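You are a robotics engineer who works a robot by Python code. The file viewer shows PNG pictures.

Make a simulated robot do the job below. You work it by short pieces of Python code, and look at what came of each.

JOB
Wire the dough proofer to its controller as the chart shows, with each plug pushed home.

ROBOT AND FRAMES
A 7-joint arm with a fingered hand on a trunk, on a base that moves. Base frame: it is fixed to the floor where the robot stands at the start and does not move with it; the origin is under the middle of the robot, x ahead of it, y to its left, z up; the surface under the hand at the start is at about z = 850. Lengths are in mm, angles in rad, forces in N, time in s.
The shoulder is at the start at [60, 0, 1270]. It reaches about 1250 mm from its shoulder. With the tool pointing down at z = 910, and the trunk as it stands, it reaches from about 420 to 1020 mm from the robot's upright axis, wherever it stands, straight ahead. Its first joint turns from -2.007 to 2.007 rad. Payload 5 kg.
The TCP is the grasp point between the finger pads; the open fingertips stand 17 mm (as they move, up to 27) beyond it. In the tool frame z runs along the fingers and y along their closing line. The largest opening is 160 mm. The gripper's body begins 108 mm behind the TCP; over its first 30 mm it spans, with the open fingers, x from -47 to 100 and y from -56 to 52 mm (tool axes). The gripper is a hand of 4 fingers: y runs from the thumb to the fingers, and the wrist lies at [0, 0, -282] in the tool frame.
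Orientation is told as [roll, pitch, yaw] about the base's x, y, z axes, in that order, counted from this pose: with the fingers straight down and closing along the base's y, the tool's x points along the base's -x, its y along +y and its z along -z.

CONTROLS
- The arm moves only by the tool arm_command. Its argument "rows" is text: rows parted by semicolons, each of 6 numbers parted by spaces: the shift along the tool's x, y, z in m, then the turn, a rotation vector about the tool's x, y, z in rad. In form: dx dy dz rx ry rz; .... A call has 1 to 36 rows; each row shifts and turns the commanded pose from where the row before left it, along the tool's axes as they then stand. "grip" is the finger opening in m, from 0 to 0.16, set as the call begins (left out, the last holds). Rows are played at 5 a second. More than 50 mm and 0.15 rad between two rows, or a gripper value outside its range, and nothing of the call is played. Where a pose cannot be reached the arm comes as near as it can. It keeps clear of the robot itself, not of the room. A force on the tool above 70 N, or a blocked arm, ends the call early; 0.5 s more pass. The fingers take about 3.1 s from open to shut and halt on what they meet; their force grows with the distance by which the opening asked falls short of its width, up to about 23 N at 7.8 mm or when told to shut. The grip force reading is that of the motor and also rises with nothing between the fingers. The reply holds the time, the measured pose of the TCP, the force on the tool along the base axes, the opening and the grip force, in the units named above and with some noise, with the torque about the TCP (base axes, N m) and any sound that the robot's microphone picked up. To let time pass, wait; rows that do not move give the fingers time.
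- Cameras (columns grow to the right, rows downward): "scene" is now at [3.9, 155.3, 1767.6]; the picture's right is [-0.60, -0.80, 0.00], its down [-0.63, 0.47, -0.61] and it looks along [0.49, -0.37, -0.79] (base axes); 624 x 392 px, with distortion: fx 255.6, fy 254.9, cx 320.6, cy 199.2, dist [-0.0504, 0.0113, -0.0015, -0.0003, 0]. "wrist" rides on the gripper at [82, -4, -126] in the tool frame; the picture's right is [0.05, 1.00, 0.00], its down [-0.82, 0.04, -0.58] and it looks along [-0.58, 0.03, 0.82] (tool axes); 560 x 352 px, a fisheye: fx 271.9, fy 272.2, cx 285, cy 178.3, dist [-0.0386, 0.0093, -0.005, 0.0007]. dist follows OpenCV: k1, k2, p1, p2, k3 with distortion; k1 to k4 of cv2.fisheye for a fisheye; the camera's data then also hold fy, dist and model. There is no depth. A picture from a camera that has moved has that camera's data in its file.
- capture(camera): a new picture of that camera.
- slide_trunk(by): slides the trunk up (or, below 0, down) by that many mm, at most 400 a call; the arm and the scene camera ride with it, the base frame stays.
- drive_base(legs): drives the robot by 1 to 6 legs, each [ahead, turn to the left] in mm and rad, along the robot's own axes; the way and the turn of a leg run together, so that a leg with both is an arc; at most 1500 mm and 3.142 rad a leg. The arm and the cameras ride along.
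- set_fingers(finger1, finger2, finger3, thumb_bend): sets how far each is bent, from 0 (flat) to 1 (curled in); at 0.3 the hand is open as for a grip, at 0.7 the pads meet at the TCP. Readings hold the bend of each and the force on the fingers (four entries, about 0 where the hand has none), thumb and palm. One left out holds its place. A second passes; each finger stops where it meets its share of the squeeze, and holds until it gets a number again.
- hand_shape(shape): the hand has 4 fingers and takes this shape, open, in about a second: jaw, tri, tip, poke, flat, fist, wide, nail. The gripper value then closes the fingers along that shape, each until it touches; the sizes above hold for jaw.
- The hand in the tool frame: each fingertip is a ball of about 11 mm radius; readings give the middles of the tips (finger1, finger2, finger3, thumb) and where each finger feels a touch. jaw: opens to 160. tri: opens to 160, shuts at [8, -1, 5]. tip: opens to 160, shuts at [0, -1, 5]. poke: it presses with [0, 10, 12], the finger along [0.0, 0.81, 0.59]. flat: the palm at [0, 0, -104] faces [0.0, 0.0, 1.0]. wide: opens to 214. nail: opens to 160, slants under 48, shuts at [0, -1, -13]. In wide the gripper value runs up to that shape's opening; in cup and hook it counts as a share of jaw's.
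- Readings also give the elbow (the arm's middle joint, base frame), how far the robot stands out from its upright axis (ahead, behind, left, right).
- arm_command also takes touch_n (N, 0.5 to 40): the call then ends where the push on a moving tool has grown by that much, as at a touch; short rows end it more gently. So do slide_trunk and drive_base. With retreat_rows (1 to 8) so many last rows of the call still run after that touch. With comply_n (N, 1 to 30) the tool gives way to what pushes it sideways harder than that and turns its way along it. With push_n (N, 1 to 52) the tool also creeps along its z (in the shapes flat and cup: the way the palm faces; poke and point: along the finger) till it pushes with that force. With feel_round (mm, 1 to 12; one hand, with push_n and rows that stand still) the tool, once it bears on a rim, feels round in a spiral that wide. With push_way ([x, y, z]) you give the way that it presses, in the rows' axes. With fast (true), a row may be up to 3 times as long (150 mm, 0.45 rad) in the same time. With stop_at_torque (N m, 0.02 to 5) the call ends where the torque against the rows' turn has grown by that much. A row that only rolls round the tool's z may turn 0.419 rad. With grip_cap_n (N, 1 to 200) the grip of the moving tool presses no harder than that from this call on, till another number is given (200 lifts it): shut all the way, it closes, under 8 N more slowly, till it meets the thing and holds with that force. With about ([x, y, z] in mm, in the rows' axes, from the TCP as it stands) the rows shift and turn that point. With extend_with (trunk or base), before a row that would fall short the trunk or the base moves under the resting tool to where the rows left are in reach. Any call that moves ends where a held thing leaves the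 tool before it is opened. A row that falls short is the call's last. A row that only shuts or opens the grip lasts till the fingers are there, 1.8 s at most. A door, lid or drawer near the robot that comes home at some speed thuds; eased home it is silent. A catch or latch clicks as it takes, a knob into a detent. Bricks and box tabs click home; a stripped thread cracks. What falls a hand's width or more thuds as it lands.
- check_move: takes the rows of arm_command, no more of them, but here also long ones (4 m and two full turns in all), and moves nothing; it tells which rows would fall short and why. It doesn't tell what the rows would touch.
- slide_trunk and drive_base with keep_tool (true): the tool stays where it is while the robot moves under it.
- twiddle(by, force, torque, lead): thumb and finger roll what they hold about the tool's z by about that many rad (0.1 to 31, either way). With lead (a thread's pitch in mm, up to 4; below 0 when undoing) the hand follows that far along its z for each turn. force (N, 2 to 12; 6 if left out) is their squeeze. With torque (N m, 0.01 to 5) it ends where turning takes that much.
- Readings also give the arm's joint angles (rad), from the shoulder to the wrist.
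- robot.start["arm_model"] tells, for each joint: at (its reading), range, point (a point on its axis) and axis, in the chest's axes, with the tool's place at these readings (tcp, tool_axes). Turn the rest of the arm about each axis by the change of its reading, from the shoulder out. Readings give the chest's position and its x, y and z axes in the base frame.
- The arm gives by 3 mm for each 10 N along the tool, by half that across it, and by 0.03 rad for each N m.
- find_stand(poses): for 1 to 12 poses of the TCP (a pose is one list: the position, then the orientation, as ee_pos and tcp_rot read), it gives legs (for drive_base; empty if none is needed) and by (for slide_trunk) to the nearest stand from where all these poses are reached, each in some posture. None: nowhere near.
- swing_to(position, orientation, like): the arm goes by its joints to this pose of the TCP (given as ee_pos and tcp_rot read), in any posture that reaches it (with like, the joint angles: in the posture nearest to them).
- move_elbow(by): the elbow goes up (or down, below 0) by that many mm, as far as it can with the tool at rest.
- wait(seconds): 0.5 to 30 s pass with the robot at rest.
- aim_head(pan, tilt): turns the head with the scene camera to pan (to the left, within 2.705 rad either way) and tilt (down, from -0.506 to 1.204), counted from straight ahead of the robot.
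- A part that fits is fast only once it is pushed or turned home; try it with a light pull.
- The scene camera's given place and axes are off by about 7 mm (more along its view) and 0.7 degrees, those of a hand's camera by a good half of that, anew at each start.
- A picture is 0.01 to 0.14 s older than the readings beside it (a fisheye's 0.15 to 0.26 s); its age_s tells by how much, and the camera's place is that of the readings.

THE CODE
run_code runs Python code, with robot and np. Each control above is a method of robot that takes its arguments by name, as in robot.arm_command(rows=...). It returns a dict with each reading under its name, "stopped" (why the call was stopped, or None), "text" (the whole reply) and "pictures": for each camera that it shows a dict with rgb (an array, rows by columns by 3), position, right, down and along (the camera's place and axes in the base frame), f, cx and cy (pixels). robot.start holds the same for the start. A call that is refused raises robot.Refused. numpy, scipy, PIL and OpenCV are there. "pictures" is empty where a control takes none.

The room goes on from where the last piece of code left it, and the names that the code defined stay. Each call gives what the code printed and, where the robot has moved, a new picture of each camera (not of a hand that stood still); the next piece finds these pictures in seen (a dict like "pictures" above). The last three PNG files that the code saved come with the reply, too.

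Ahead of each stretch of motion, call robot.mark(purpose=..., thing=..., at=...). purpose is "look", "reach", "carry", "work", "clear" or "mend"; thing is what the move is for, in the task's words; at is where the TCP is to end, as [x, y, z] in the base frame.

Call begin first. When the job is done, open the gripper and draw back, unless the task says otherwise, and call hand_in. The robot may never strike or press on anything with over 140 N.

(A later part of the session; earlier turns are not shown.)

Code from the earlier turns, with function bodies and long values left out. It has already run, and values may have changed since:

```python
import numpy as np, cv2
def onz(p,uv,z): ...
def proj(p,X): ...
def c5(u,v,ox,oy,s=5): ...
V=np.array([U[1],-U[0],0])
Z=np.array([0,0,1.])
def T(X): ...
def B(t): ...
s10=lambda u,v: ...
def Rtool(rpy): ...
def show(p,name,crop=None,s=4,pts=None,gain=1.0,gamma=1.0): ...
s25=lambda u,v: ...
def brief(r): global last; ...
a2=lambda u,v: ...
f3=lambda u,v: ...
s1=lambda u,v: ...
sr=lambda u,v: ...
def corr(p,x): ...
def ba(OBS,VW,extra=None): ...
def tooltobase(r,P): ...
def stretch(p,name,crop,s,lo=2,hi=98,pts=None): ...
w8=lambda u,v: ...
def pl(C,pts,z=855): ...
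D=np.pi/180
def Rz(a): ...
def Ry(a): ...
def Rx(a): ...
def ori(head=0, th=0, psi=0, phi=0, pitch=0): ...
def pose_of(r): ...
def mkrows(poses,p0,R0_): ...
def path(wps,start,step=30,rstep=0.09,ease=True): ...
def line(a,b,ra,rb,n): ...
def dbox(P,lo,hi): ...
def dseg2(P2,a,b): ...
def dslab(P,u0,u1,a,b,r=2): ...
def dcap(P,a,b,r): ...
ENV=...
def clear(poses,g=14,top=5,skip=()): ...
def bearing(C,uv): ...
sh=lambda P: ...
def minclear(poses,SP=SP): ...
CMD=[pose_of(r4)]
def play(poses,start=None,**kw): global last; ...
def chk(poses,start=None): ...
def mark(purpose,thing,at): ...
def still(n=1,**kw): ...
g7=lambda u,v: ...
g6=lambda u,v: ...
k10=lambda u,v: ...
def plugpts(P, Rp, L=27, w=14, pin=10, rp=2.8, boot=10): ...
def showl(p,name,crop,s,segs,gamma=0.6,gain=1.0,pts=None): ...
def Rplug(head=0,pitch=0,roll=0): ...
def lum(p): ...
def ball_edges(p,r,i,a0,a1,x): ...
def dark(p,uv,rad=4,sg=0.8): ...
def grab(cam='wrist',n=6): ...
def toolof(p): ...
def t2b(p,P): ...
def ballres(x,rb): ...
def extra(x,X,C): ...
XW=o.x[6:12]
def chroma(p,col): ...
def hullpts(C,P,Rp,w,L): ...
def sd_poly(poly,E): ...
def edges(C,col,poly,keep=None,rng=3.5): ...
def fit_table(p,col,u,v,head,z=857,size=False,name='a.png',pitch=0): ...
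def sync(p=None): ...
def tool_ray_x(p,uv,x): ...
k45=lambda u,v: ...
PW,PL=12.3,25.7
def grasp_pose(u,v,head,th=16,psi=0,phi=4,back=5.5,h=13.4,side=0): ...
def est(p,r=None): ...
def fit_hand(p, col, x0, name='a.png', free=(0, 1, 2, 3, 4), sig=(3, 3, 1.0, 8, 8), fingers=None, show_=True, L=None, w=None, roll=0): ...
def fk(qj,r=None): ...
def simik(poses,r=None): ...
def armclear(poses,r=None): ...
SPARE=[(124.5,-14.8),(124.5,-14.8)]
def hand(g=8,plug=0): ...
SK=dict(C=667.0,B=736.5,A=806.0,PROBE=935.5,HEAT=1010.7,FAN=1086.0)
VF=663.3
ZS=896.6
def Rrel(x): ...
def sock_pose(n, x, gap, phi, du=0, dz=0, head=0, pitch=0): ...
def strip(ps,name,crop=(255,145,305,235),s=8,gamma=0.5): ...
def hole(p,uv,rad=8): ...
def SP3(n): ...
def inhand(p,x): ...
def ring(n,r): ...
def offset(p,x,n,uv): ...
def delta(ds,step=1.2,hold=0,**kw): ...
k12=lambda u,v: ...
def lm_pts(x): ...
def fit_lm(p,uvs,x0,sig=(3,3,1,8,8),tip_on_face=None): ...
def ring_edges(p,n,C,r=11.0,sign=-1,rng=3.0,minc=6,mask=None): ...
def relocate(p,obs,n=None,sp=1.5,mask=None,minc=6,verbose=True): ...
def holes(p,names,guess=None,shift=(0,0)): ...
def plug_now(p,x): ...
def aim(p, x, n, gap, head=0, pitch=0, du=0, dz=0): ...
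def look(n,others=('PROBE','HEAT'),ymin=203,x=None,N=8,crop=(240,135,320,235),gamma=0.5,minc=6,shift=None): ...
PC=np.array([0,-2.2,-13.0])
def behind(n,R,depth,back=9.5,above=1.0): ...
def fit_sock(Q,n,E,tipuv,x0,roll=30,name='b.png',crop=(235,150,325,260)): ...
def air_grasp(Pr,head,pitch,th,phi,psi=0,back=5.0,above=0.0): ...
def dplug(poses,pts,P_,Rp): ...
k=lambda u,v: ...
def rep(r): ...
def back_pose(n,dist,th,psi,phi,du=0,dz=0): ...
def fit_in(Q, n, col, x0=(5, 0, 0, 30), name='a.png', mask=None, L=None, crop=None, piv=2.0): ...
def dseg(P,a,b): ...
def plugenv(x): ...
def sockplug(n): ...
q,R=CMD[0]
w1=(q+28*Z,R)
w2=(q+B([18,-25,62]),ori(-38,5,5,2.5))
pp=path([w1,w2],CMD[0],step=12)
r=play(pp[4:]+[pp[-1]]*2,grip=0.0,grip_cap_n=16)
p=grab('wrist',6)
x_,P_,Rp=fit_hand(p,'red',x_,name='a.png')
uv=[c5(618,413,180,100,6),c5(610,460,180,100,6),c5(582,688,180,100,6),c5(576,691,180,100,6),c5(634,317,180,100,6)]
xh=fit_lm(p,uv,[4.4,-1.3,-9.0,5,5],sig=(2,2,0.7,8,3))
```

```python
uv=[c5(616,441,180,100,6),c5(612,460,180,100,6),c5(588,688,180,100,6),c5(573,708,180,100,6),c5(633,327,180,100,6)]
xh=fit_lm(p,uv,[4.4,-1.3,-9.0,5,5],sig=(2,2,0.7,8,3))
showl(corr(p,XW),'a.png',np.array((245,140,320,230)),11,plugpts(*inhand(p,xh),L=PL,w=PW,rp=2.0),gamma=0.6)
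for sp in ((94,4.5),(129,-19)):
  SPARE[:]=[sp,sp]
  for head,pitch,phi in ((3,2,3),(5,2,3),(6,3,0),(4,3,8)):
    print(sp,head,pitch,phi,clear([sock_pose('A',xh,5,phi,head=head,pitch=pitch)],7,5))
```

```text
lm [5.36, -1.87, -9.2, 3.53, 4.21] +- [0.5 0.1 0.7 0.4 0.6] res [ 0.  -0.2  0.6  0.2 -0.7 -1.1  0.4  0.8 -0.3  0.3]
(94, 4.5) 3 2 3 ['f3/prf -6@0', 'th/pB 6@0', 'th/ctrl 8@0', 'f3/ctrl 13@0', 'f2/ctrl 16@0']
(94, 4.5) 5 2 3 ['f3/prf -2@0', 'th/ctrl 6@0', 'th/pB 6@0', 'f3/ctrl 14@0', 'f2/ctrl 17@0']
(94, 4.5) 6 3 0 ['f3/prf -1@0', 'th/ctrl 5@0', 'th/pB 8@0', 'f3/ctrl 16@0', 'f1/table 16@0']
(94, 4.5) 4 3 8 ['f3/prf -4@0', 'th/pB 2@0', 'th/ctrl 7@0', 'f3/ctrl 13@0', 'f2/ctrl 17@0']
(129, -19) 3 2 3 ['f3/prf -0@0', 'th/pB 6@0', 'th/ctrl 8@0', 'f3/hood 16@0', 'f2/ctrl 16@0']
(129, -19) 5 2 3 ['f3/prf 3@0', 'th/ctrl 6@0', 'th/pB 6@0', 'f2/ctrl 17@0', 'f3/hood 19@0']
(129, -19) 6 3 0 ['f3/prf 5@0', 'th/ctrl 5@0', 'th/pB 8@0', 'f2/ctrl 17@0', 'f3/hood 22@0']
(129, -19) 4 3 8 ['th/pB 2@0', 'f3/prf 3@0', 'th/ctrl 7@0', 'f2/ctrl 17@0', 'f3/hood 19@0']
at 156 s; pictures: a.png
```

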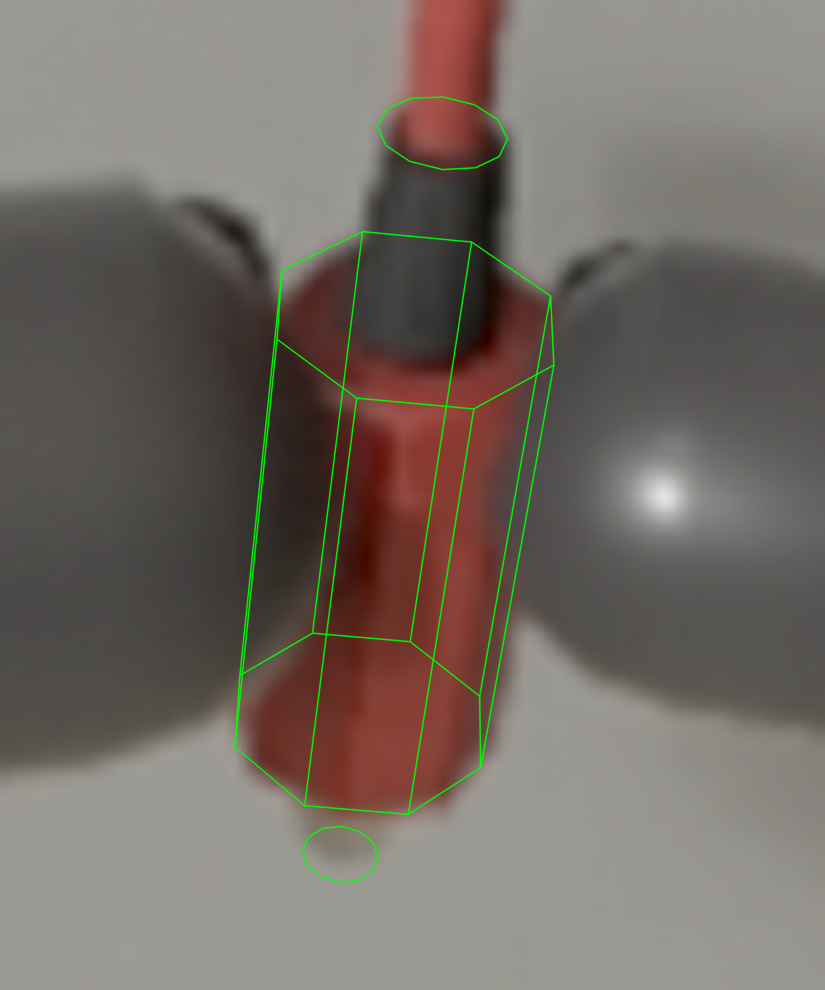

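```python
SPARE[:]=[(110,-5),(110,-5)]
CMD[0]=toolof(p)
P=sock_pose('A',xh,20,3,head=5,pitch=2)
wps=[(B([400,580,925]),ori(-18,6,3,3)),(B([600,560,928]),ori(0,6,3,3)),(B([775,590,920]),P[1]),(P[0]+B([0,-10,6]),P[1]),P]
pp=path(wps,CMD[0],step=24);print(len(pp),clear(pp,7,6));print(armclear(pp))
r=robot.set_fingers(finger1=0,finger3=0);brief(r);print(r['bend'],r['finger forces'])
r=play(pp[:17]);rep(r)
ps=grab('scene',6); show(ps,'s.png',(200,130,460,290),6,gamma=0.8)
```

```text
27 ['th/pB 9@26', 'f3/prf 16@26', 'cam/lever 19@11', 'th/ctrl 21@26', 'f3/ctrl 27@26', 'f2/ctrl 32@26']
([('lever', (34, 13)), ('card', (61, 18)), ('hood', (95, 26))], [0.19, 1.12, 0.02, 1.99, -0.02, -0.08, -1.31], array([ 755.8,  542.2, 1625.3]))
t 156.7 stop None | T [285.4 670.5 911.2] rpy [0.026, -0.086, -1.139] | F(T) [-0.5 -0.2 -0.4] M [-0.01, 0.01, 0.0] gap 123.3 gf 11.6
[0.07, 0.74, 0.07, 0.59] [0.0, 12.0, 0.1, 0.0, 12.1, 0.0]
t 160.7 stop None | T [627.6 561.2 929.5] err [-1.   0.2  1.7] [ 0.1 -0.3 -0.2] | F [ 0.   0.2 -0.6] M [  3.1 -13.8  30. ] gap 126.3 gf 11.7 [0.0, 11.8, 0.1, 0.0, 11.8, 0.0] {'touch': [None, [0.7, 6.2, -10.8], None, [-0.2, -6.6, -11.2]]}
meanF None bend [0.04, 0.74, 0.05, 0.59] tips [-0.8, 12.6, -13.0] [-0.1, -15.7, -14.9] []
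at 161 s; pictures: scene, wrist, s.png
```

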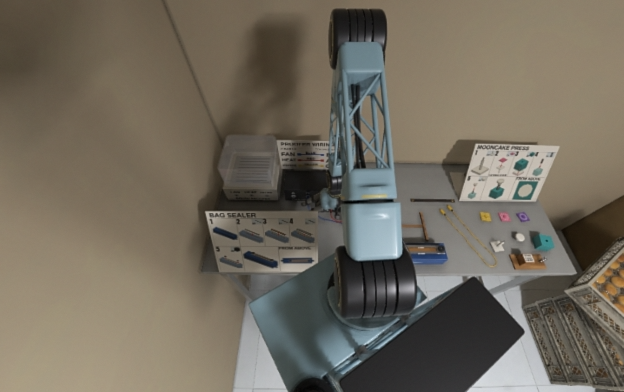

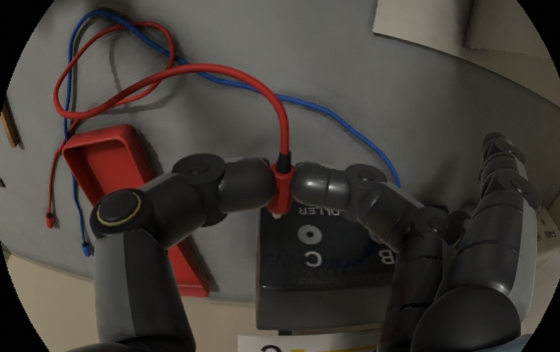

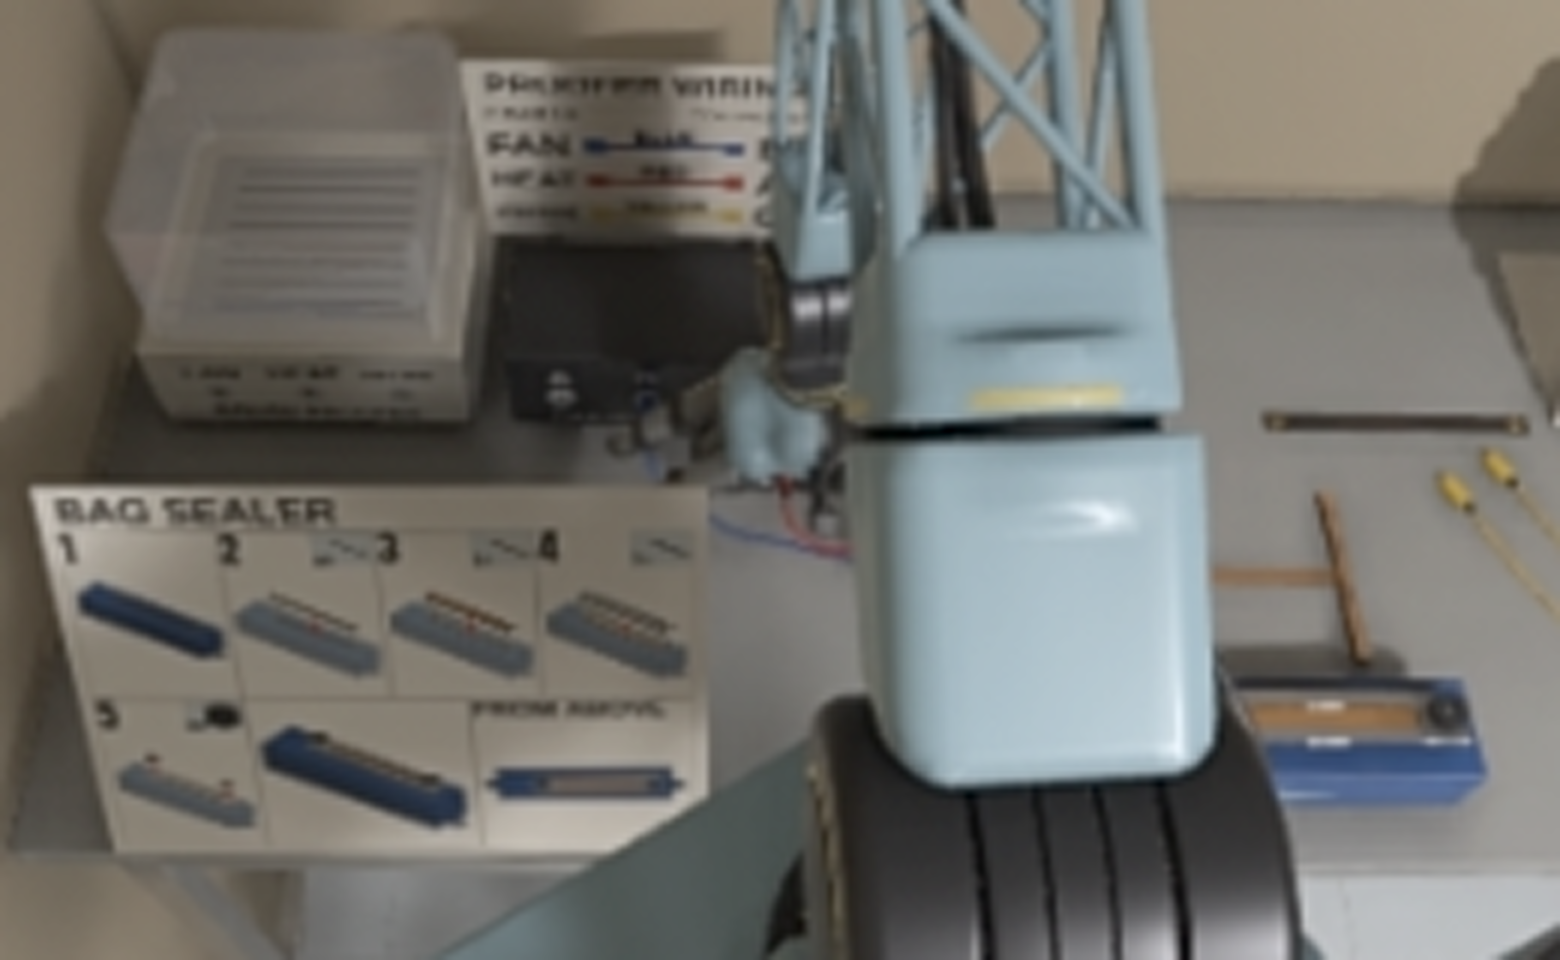

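```python
p=grab('wrist',10);show(p,'w.png',(20,0,260,180),7,gamma=0.6)
C=corr(p,XW)
for uv in ((50,220),(87,250),(70,130),(100,10),(140,23),(173,50),(57,100),(200,75),(300,100)): print(uv,T(onz(C,np.array(uv,float),854)))
```

```text
(50, 220) [299.7 746.  854. ]
(87, 250) [346.2 810.8 854. ]
(70, 130) [426.  589.9 854. ]
(100, 10) [485.9 482.1 854. ]
(140, 23) [521.7 497.8 854. ]
(173, 50) [547.7 520.8 854. ]
(57, 100) [419.3 556.1 854. ]
(200, 75) [568.2 540.8 854. ]
(300, 100) [644.1 556.4 854. ]
at 161 s; pictures: w.png
```

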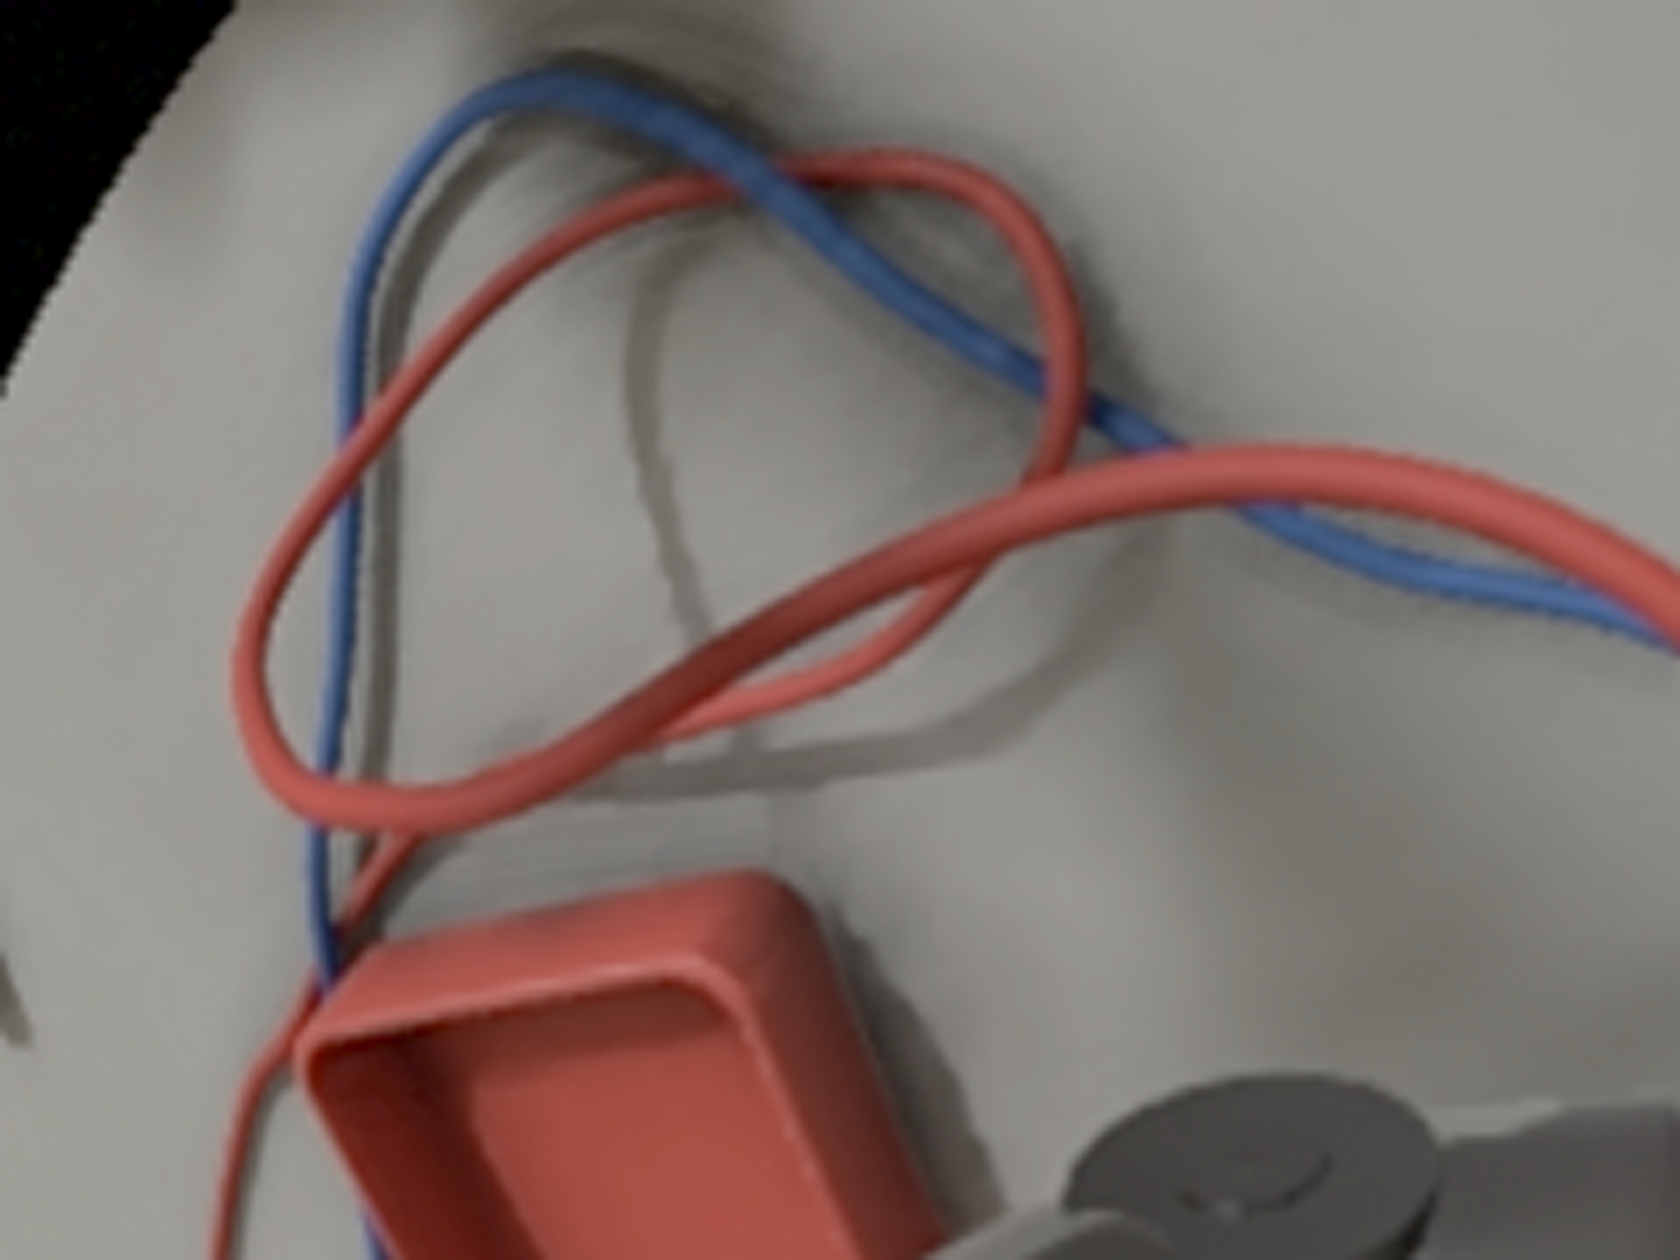

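```python
SPARE[:]=[(122,-12),(122,-12)]
r=play(pp[17:]+[pp[-1]]*2);rep(r)
p=grab('wrist',8);show(p,'w.png',None,3,gamma=0.6,pts=None)
C=corr(p,XW);print({k:proj(C,SP3(k)).round(1) for k in SK})
```

```text
t 163.6 stop None | T [805.  625.7 888.2] err [-1.1  2.   1.3] [ 0.2 -0.2  0. ] | F [0.  0.4 0. ] M [-19.1 -11.6 -10. ] gap 126.3 gf 11.1 [0.1, 11.4, 0.0, 0.0, 11.3, 0.0] {'touch': [None, [0.1, 5.0, -10.0], None, [0.0, -7.4, -11.3]]}
meanF [-0.4  0.3 -0.1] bend [0.04, 0.74, 0.05, 0.59] tips [-0.8, 12.6, -13.0] [-0.1, -15.7, -14.9] []
{'C': array([ 72.2, 195.4]), 'B': array([160.4, 211.3]), 'A': array([272.5, 225.4]), 'PROBE': array([436.8, 234.8]), 'HEAT': array([488.2, 234.7]), 'FAN': array([520.7, 233.8])}
at 164 s; pictures: scene, wrist, w.png
```

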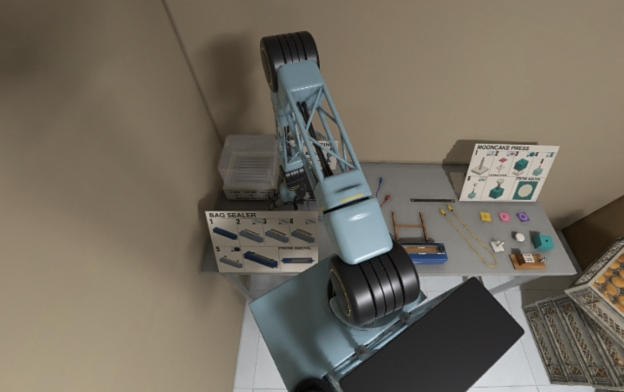

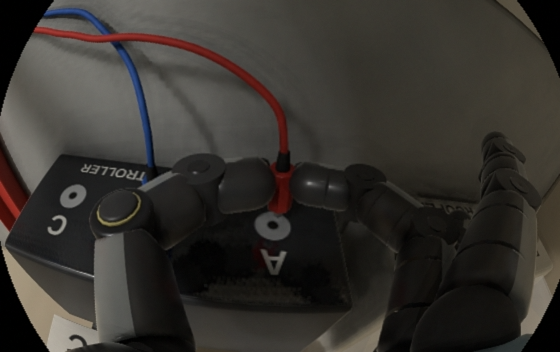

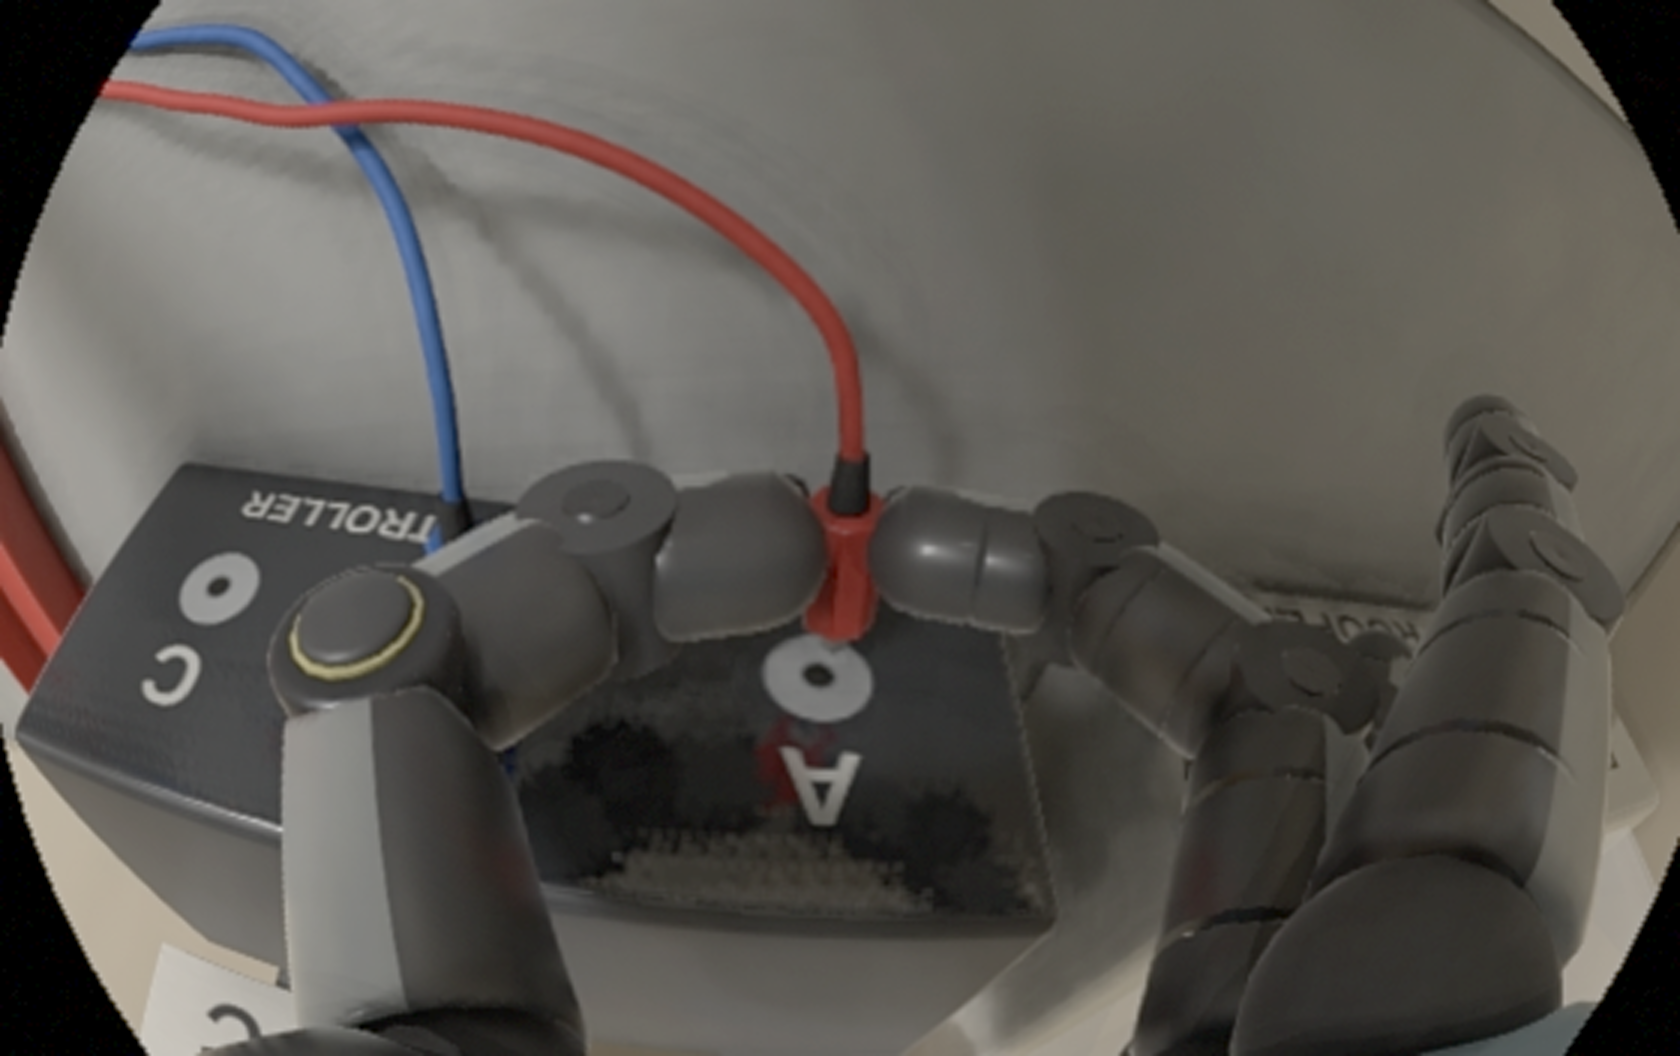

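```python
Q=look('A',others=('C','A'),ymin=214,crop=(240,140,320,245),gamma=0.6)
```

```text
reloc [ 0.1 -0.3  0.5] [-0.5  0.1 -0.1] res [-0.2  0.3 -2.6  1.4] ring n 36 mean -0.01 rms 0.14
hole-tip [-0.2  9.  -1.2] axis head 4.8 pitch 1.9 tool [806.4 624.7 888.2]
at 164 s; pictures: a.png
```

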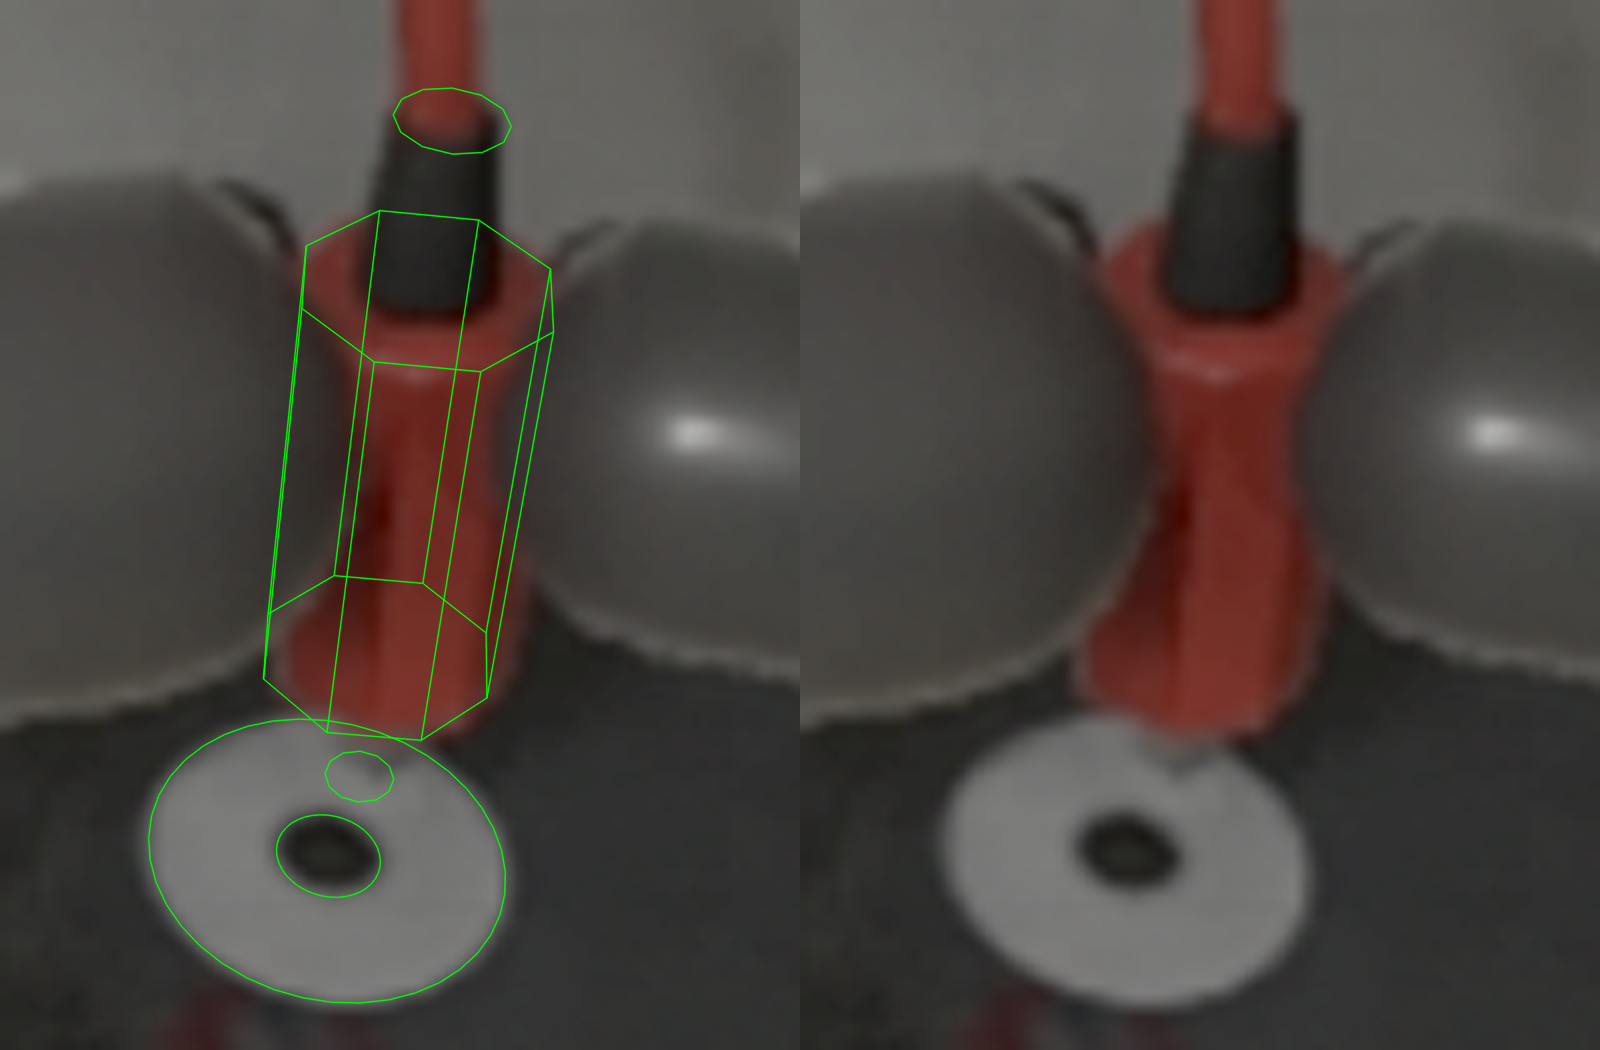

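```python
uv=[c5(428,322,240,140,10),c5(425,372,240,140,10),c5(392,741,240,140,10),None,c5(442,141,240,140,10)]
xh=fit_lm(Q,uv,[5.3,-1.9,-9.2,2,4.2],sig=(2,2,0.6,8,2))
tip,Rp=plug_now(Q,xh);print('hole-tip',T(SP3('A')-tip),T(Rp[:,0])/D)
CMD[0]=toolof(Q)
P=aim(Q,xh,'A',1.5,head=6,pitch=2)
print(clear([(P[0]+7*V,P[1])],7,5))
pp=path([P],CMD[0],step=3,rstep=0.03)
r=play(pp+[pp[-1]]*2,touch_n=2.5)
Q=look('A',others=('C',),ymin=212,crop=(240,140,320,245),gamma=0.6)
```

```text
lm [5.6, -1.92, -9.31, 1.2, 3.31] +- [0.4 0.1 0.6 0.6 0.9] res [-0.1  0.7  0.1 -0.7  0.  -0.1  0.   0.1]
hole-tip [-1.6  9.4 -1.9] [ 7.1 56.8  2.9]
['f3/prf -2@0', 'th/pB 5@0', 'th/ctrl 5@0', 'f3/hood 15@0', 'f2/ctrl 16@0']
t 165.8 stop None | T [806.  632.6 887.1] err [0.5 0.2 0.4] [-0.1  0.1 -0.1] | F [-0.1 -0.5  0.1] M [ -3.1  13.8 -30. ] gap 126.3 gf 11.3 [0.0, 11.0, 0.0, 0.1, 11.8, 0.1] {'touch': [None, [-0.2, 4.5, -9.3], None, [-1.1, -7.1, -10.0]]}
reloc [0.2 0.5 0.1] [ 0.5 -0.2 -0.6] res [ 0.  -0.5] ring n 32 mean -0.00 rms 0.14
hole-tip [-0.8  1.5  0.7] axis head 5.9 pitch 2.0 tool [806.3 632.4 886. ]
at 168 s; pictures: scene, wrist, a.png
```

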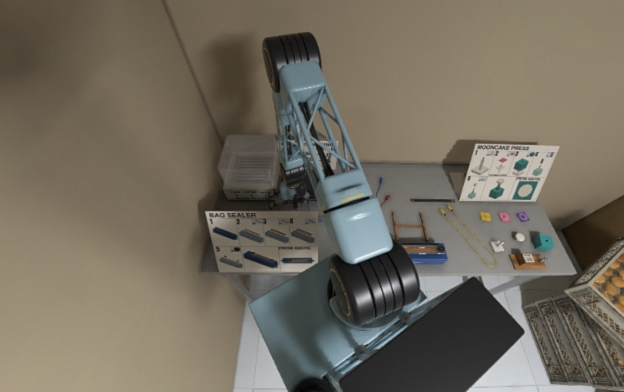

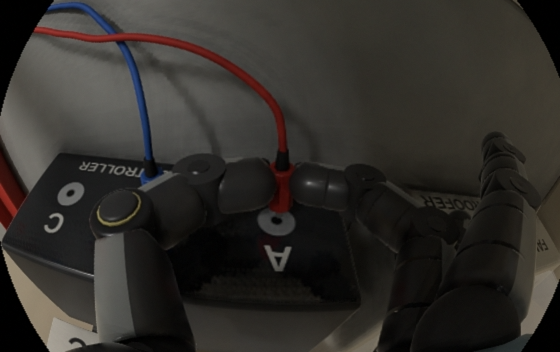

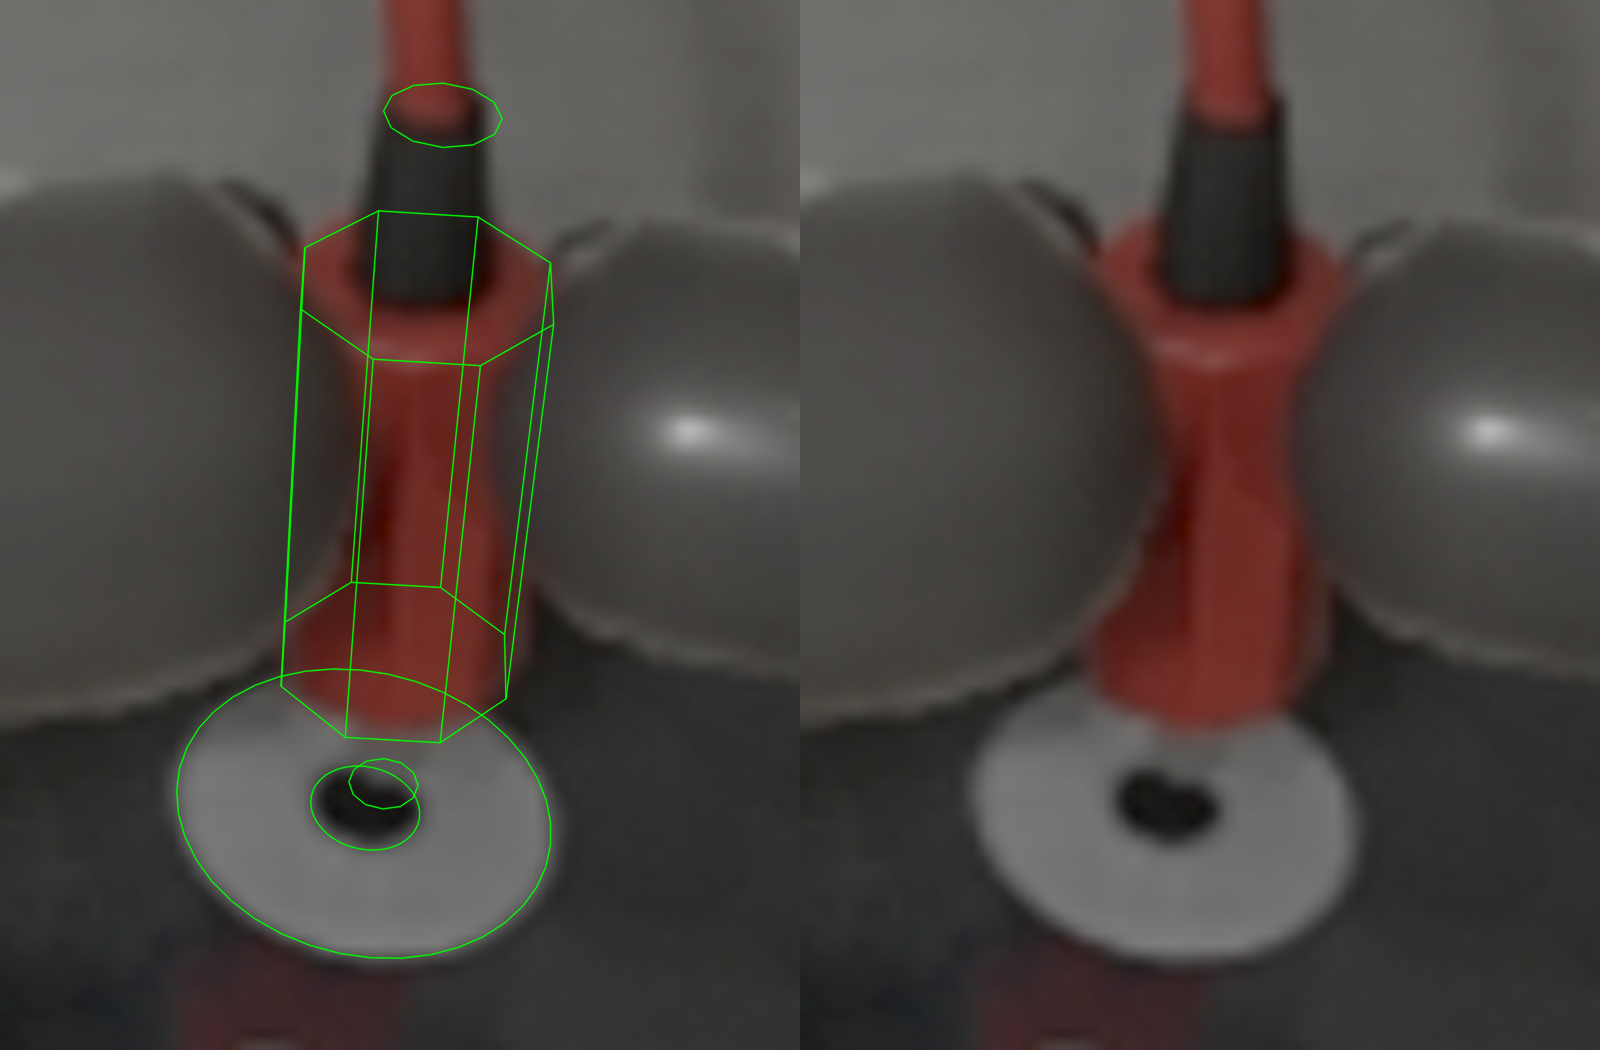

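```python
mark('work','red plug into socket A',T(CMD[0][0])+[-1.2,8,1.3])
r=delta([[-1.2,0.8,1.3],[-0.9,3,1.4],[-0.4,9,1.5]],step=1.4,hold=2,touch_n=5.5);rep(r)
p=grab('wrist',4);show(p,'w.png',(240,140,320,245),10,gamma=0.6)
```

```text
t 169.7 stop stopped in row 9: the force on the tool changed by as much as was asked; the commanded pose now lies on the row's line, as far along as the tool got | T [805.4 638.7 887.6] err [ 0.4 -2.7 -0.6] [-0.1  0.1 -0.1] | F [-0.3 -0.8  0.2] M [-27.6  -6.2  10. ] gap 126.4 gf 12.3 [0.0, 12.1, 0.1, 0.0, 12.4, 0.0] {'touch': [None, [-1.5, 5.3, -7.5], None, [-2.2, -7.1, -8.0]]}
meanF None bend [0.04, 0.74, 0.05, 0.87] tips [-0.8, 12.6, -13.0] [-0.1, -15.7, -14.9] []
at 170 s; pictures: scene, wrist, w.png
```

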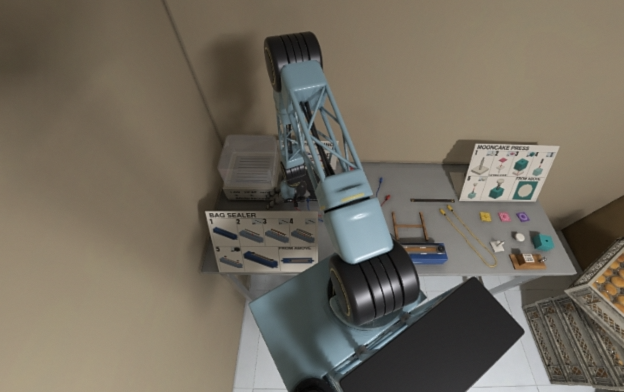

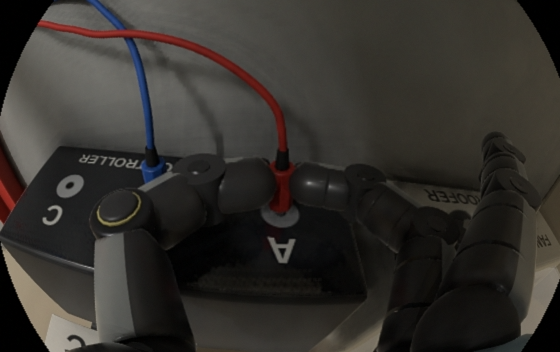

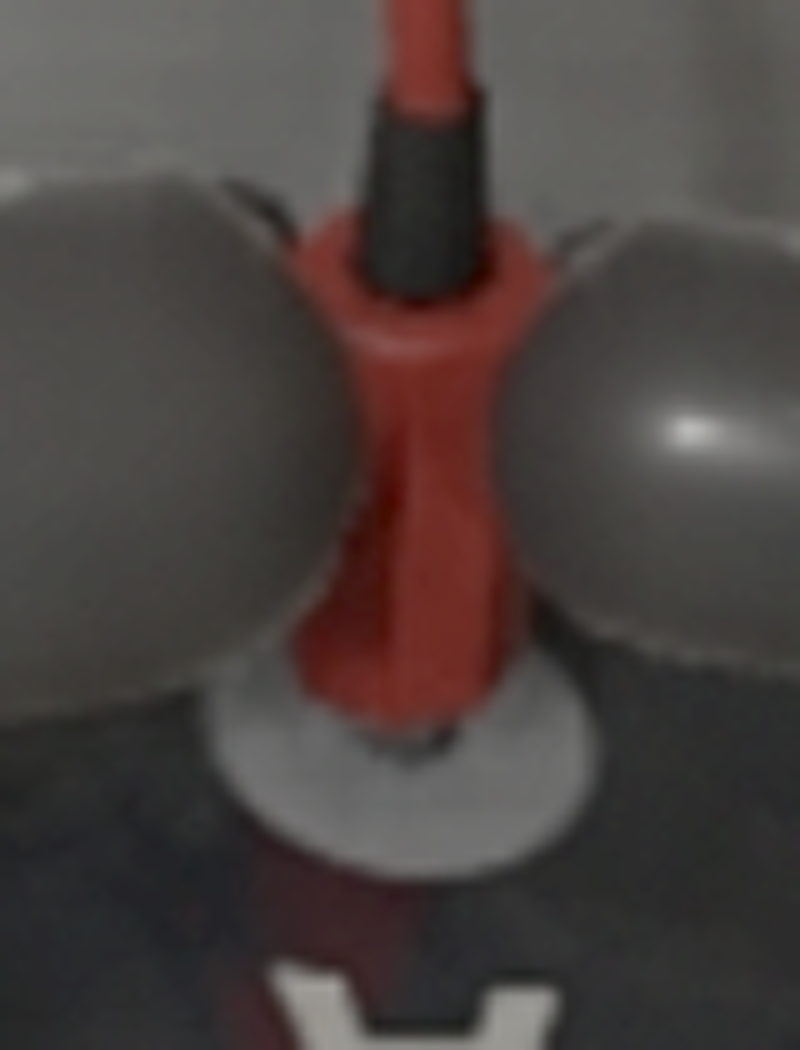

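```python
Q=look('A',others=('C',),ymin=212,crop=(240,140,320,245),gamma=0.6,N=4)
CMD[0]=toolof(Q);print(T(t2b(Q,PC)))
w=back_pose('A',41.5,7,8,1,du=-2.5,dz=-3)
q,R=CMD[0]
pp=path([(q+B([0,-8,-1.5]),R),w],CMD[0],step=4.5,rstep=0.04);print(len(pp),clear(pp,14,5))
mark('work','red plug in socket A: fingertips behind its body',T(w[0]))
r=play([CMD[0]]*2+pp+[pp[-1]]*2,grip=0.015);rep(r)
Q=look('A',others=('C',),ymin=212,crop=(235,150,325,260),gamma=0.6)
xs,P_,Rp=fit_in(Q,'A','red',(5.5,5,8,20),name='b.png');print(T(P_),T(t2b(Q,PC)))
```

```text
reloc [ 0.6  0.5 -0.3] [ 0.8 -0.4 -0. ] res [ 0.4 -0.4] ring n 22 mean -0.02 rms 0.12
hole-tip [ 0.3 -4.  -1. ] axis head 5.9 pitch 2.3 tool [805.1 638.  887.5]
[802.1 637.1 900.3]
6 ['f3/prf 1@0', 'th/pB 3@0', 'th/ctrl 8@0', 'f3/hood 18@0', 'f2/ctrl 19@0']
t 172.7 stop None | T [805.5 624.1 881.1] err [-0.6  1.   0.4] [ 0.4 -0.   0. ] | F [ 0.3 -0.1 -0.8] M [ -3.1  13.8 -10. ] gap 15.6 gf 0.1 [0.0, 0.1, 0.0, 0.1, 0.0, 0.1] {}
meanF [-0.2 -0.1 -0.2] bend [0.02, 0.72, 0.02, 0.57] tips [-0.3, 17.7, -11.9] [0.0, -21.2, -14.3] []
reloc [-0.9  0.7 -1.6] [-0.3  0.1 -0.7] res [-0.5 -0.1] ring n 36 mean 0.04 rms 0.11
hole-tip [-0.8 10.5  5.6] axis head 6.5 pitch 3.5 tool [805.7 623.7 880.2]
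in-socket gap,head,pitch,roll [4.71, 10.03, 11.41, 46.44] +- [0.6 0.4 3.  1.6] n 57 rms 0.74
[800.5 634.  890.2] [803.1 622.5 893.1]
at 173 s; pictures: scene, wrist, a.png, b.png
```

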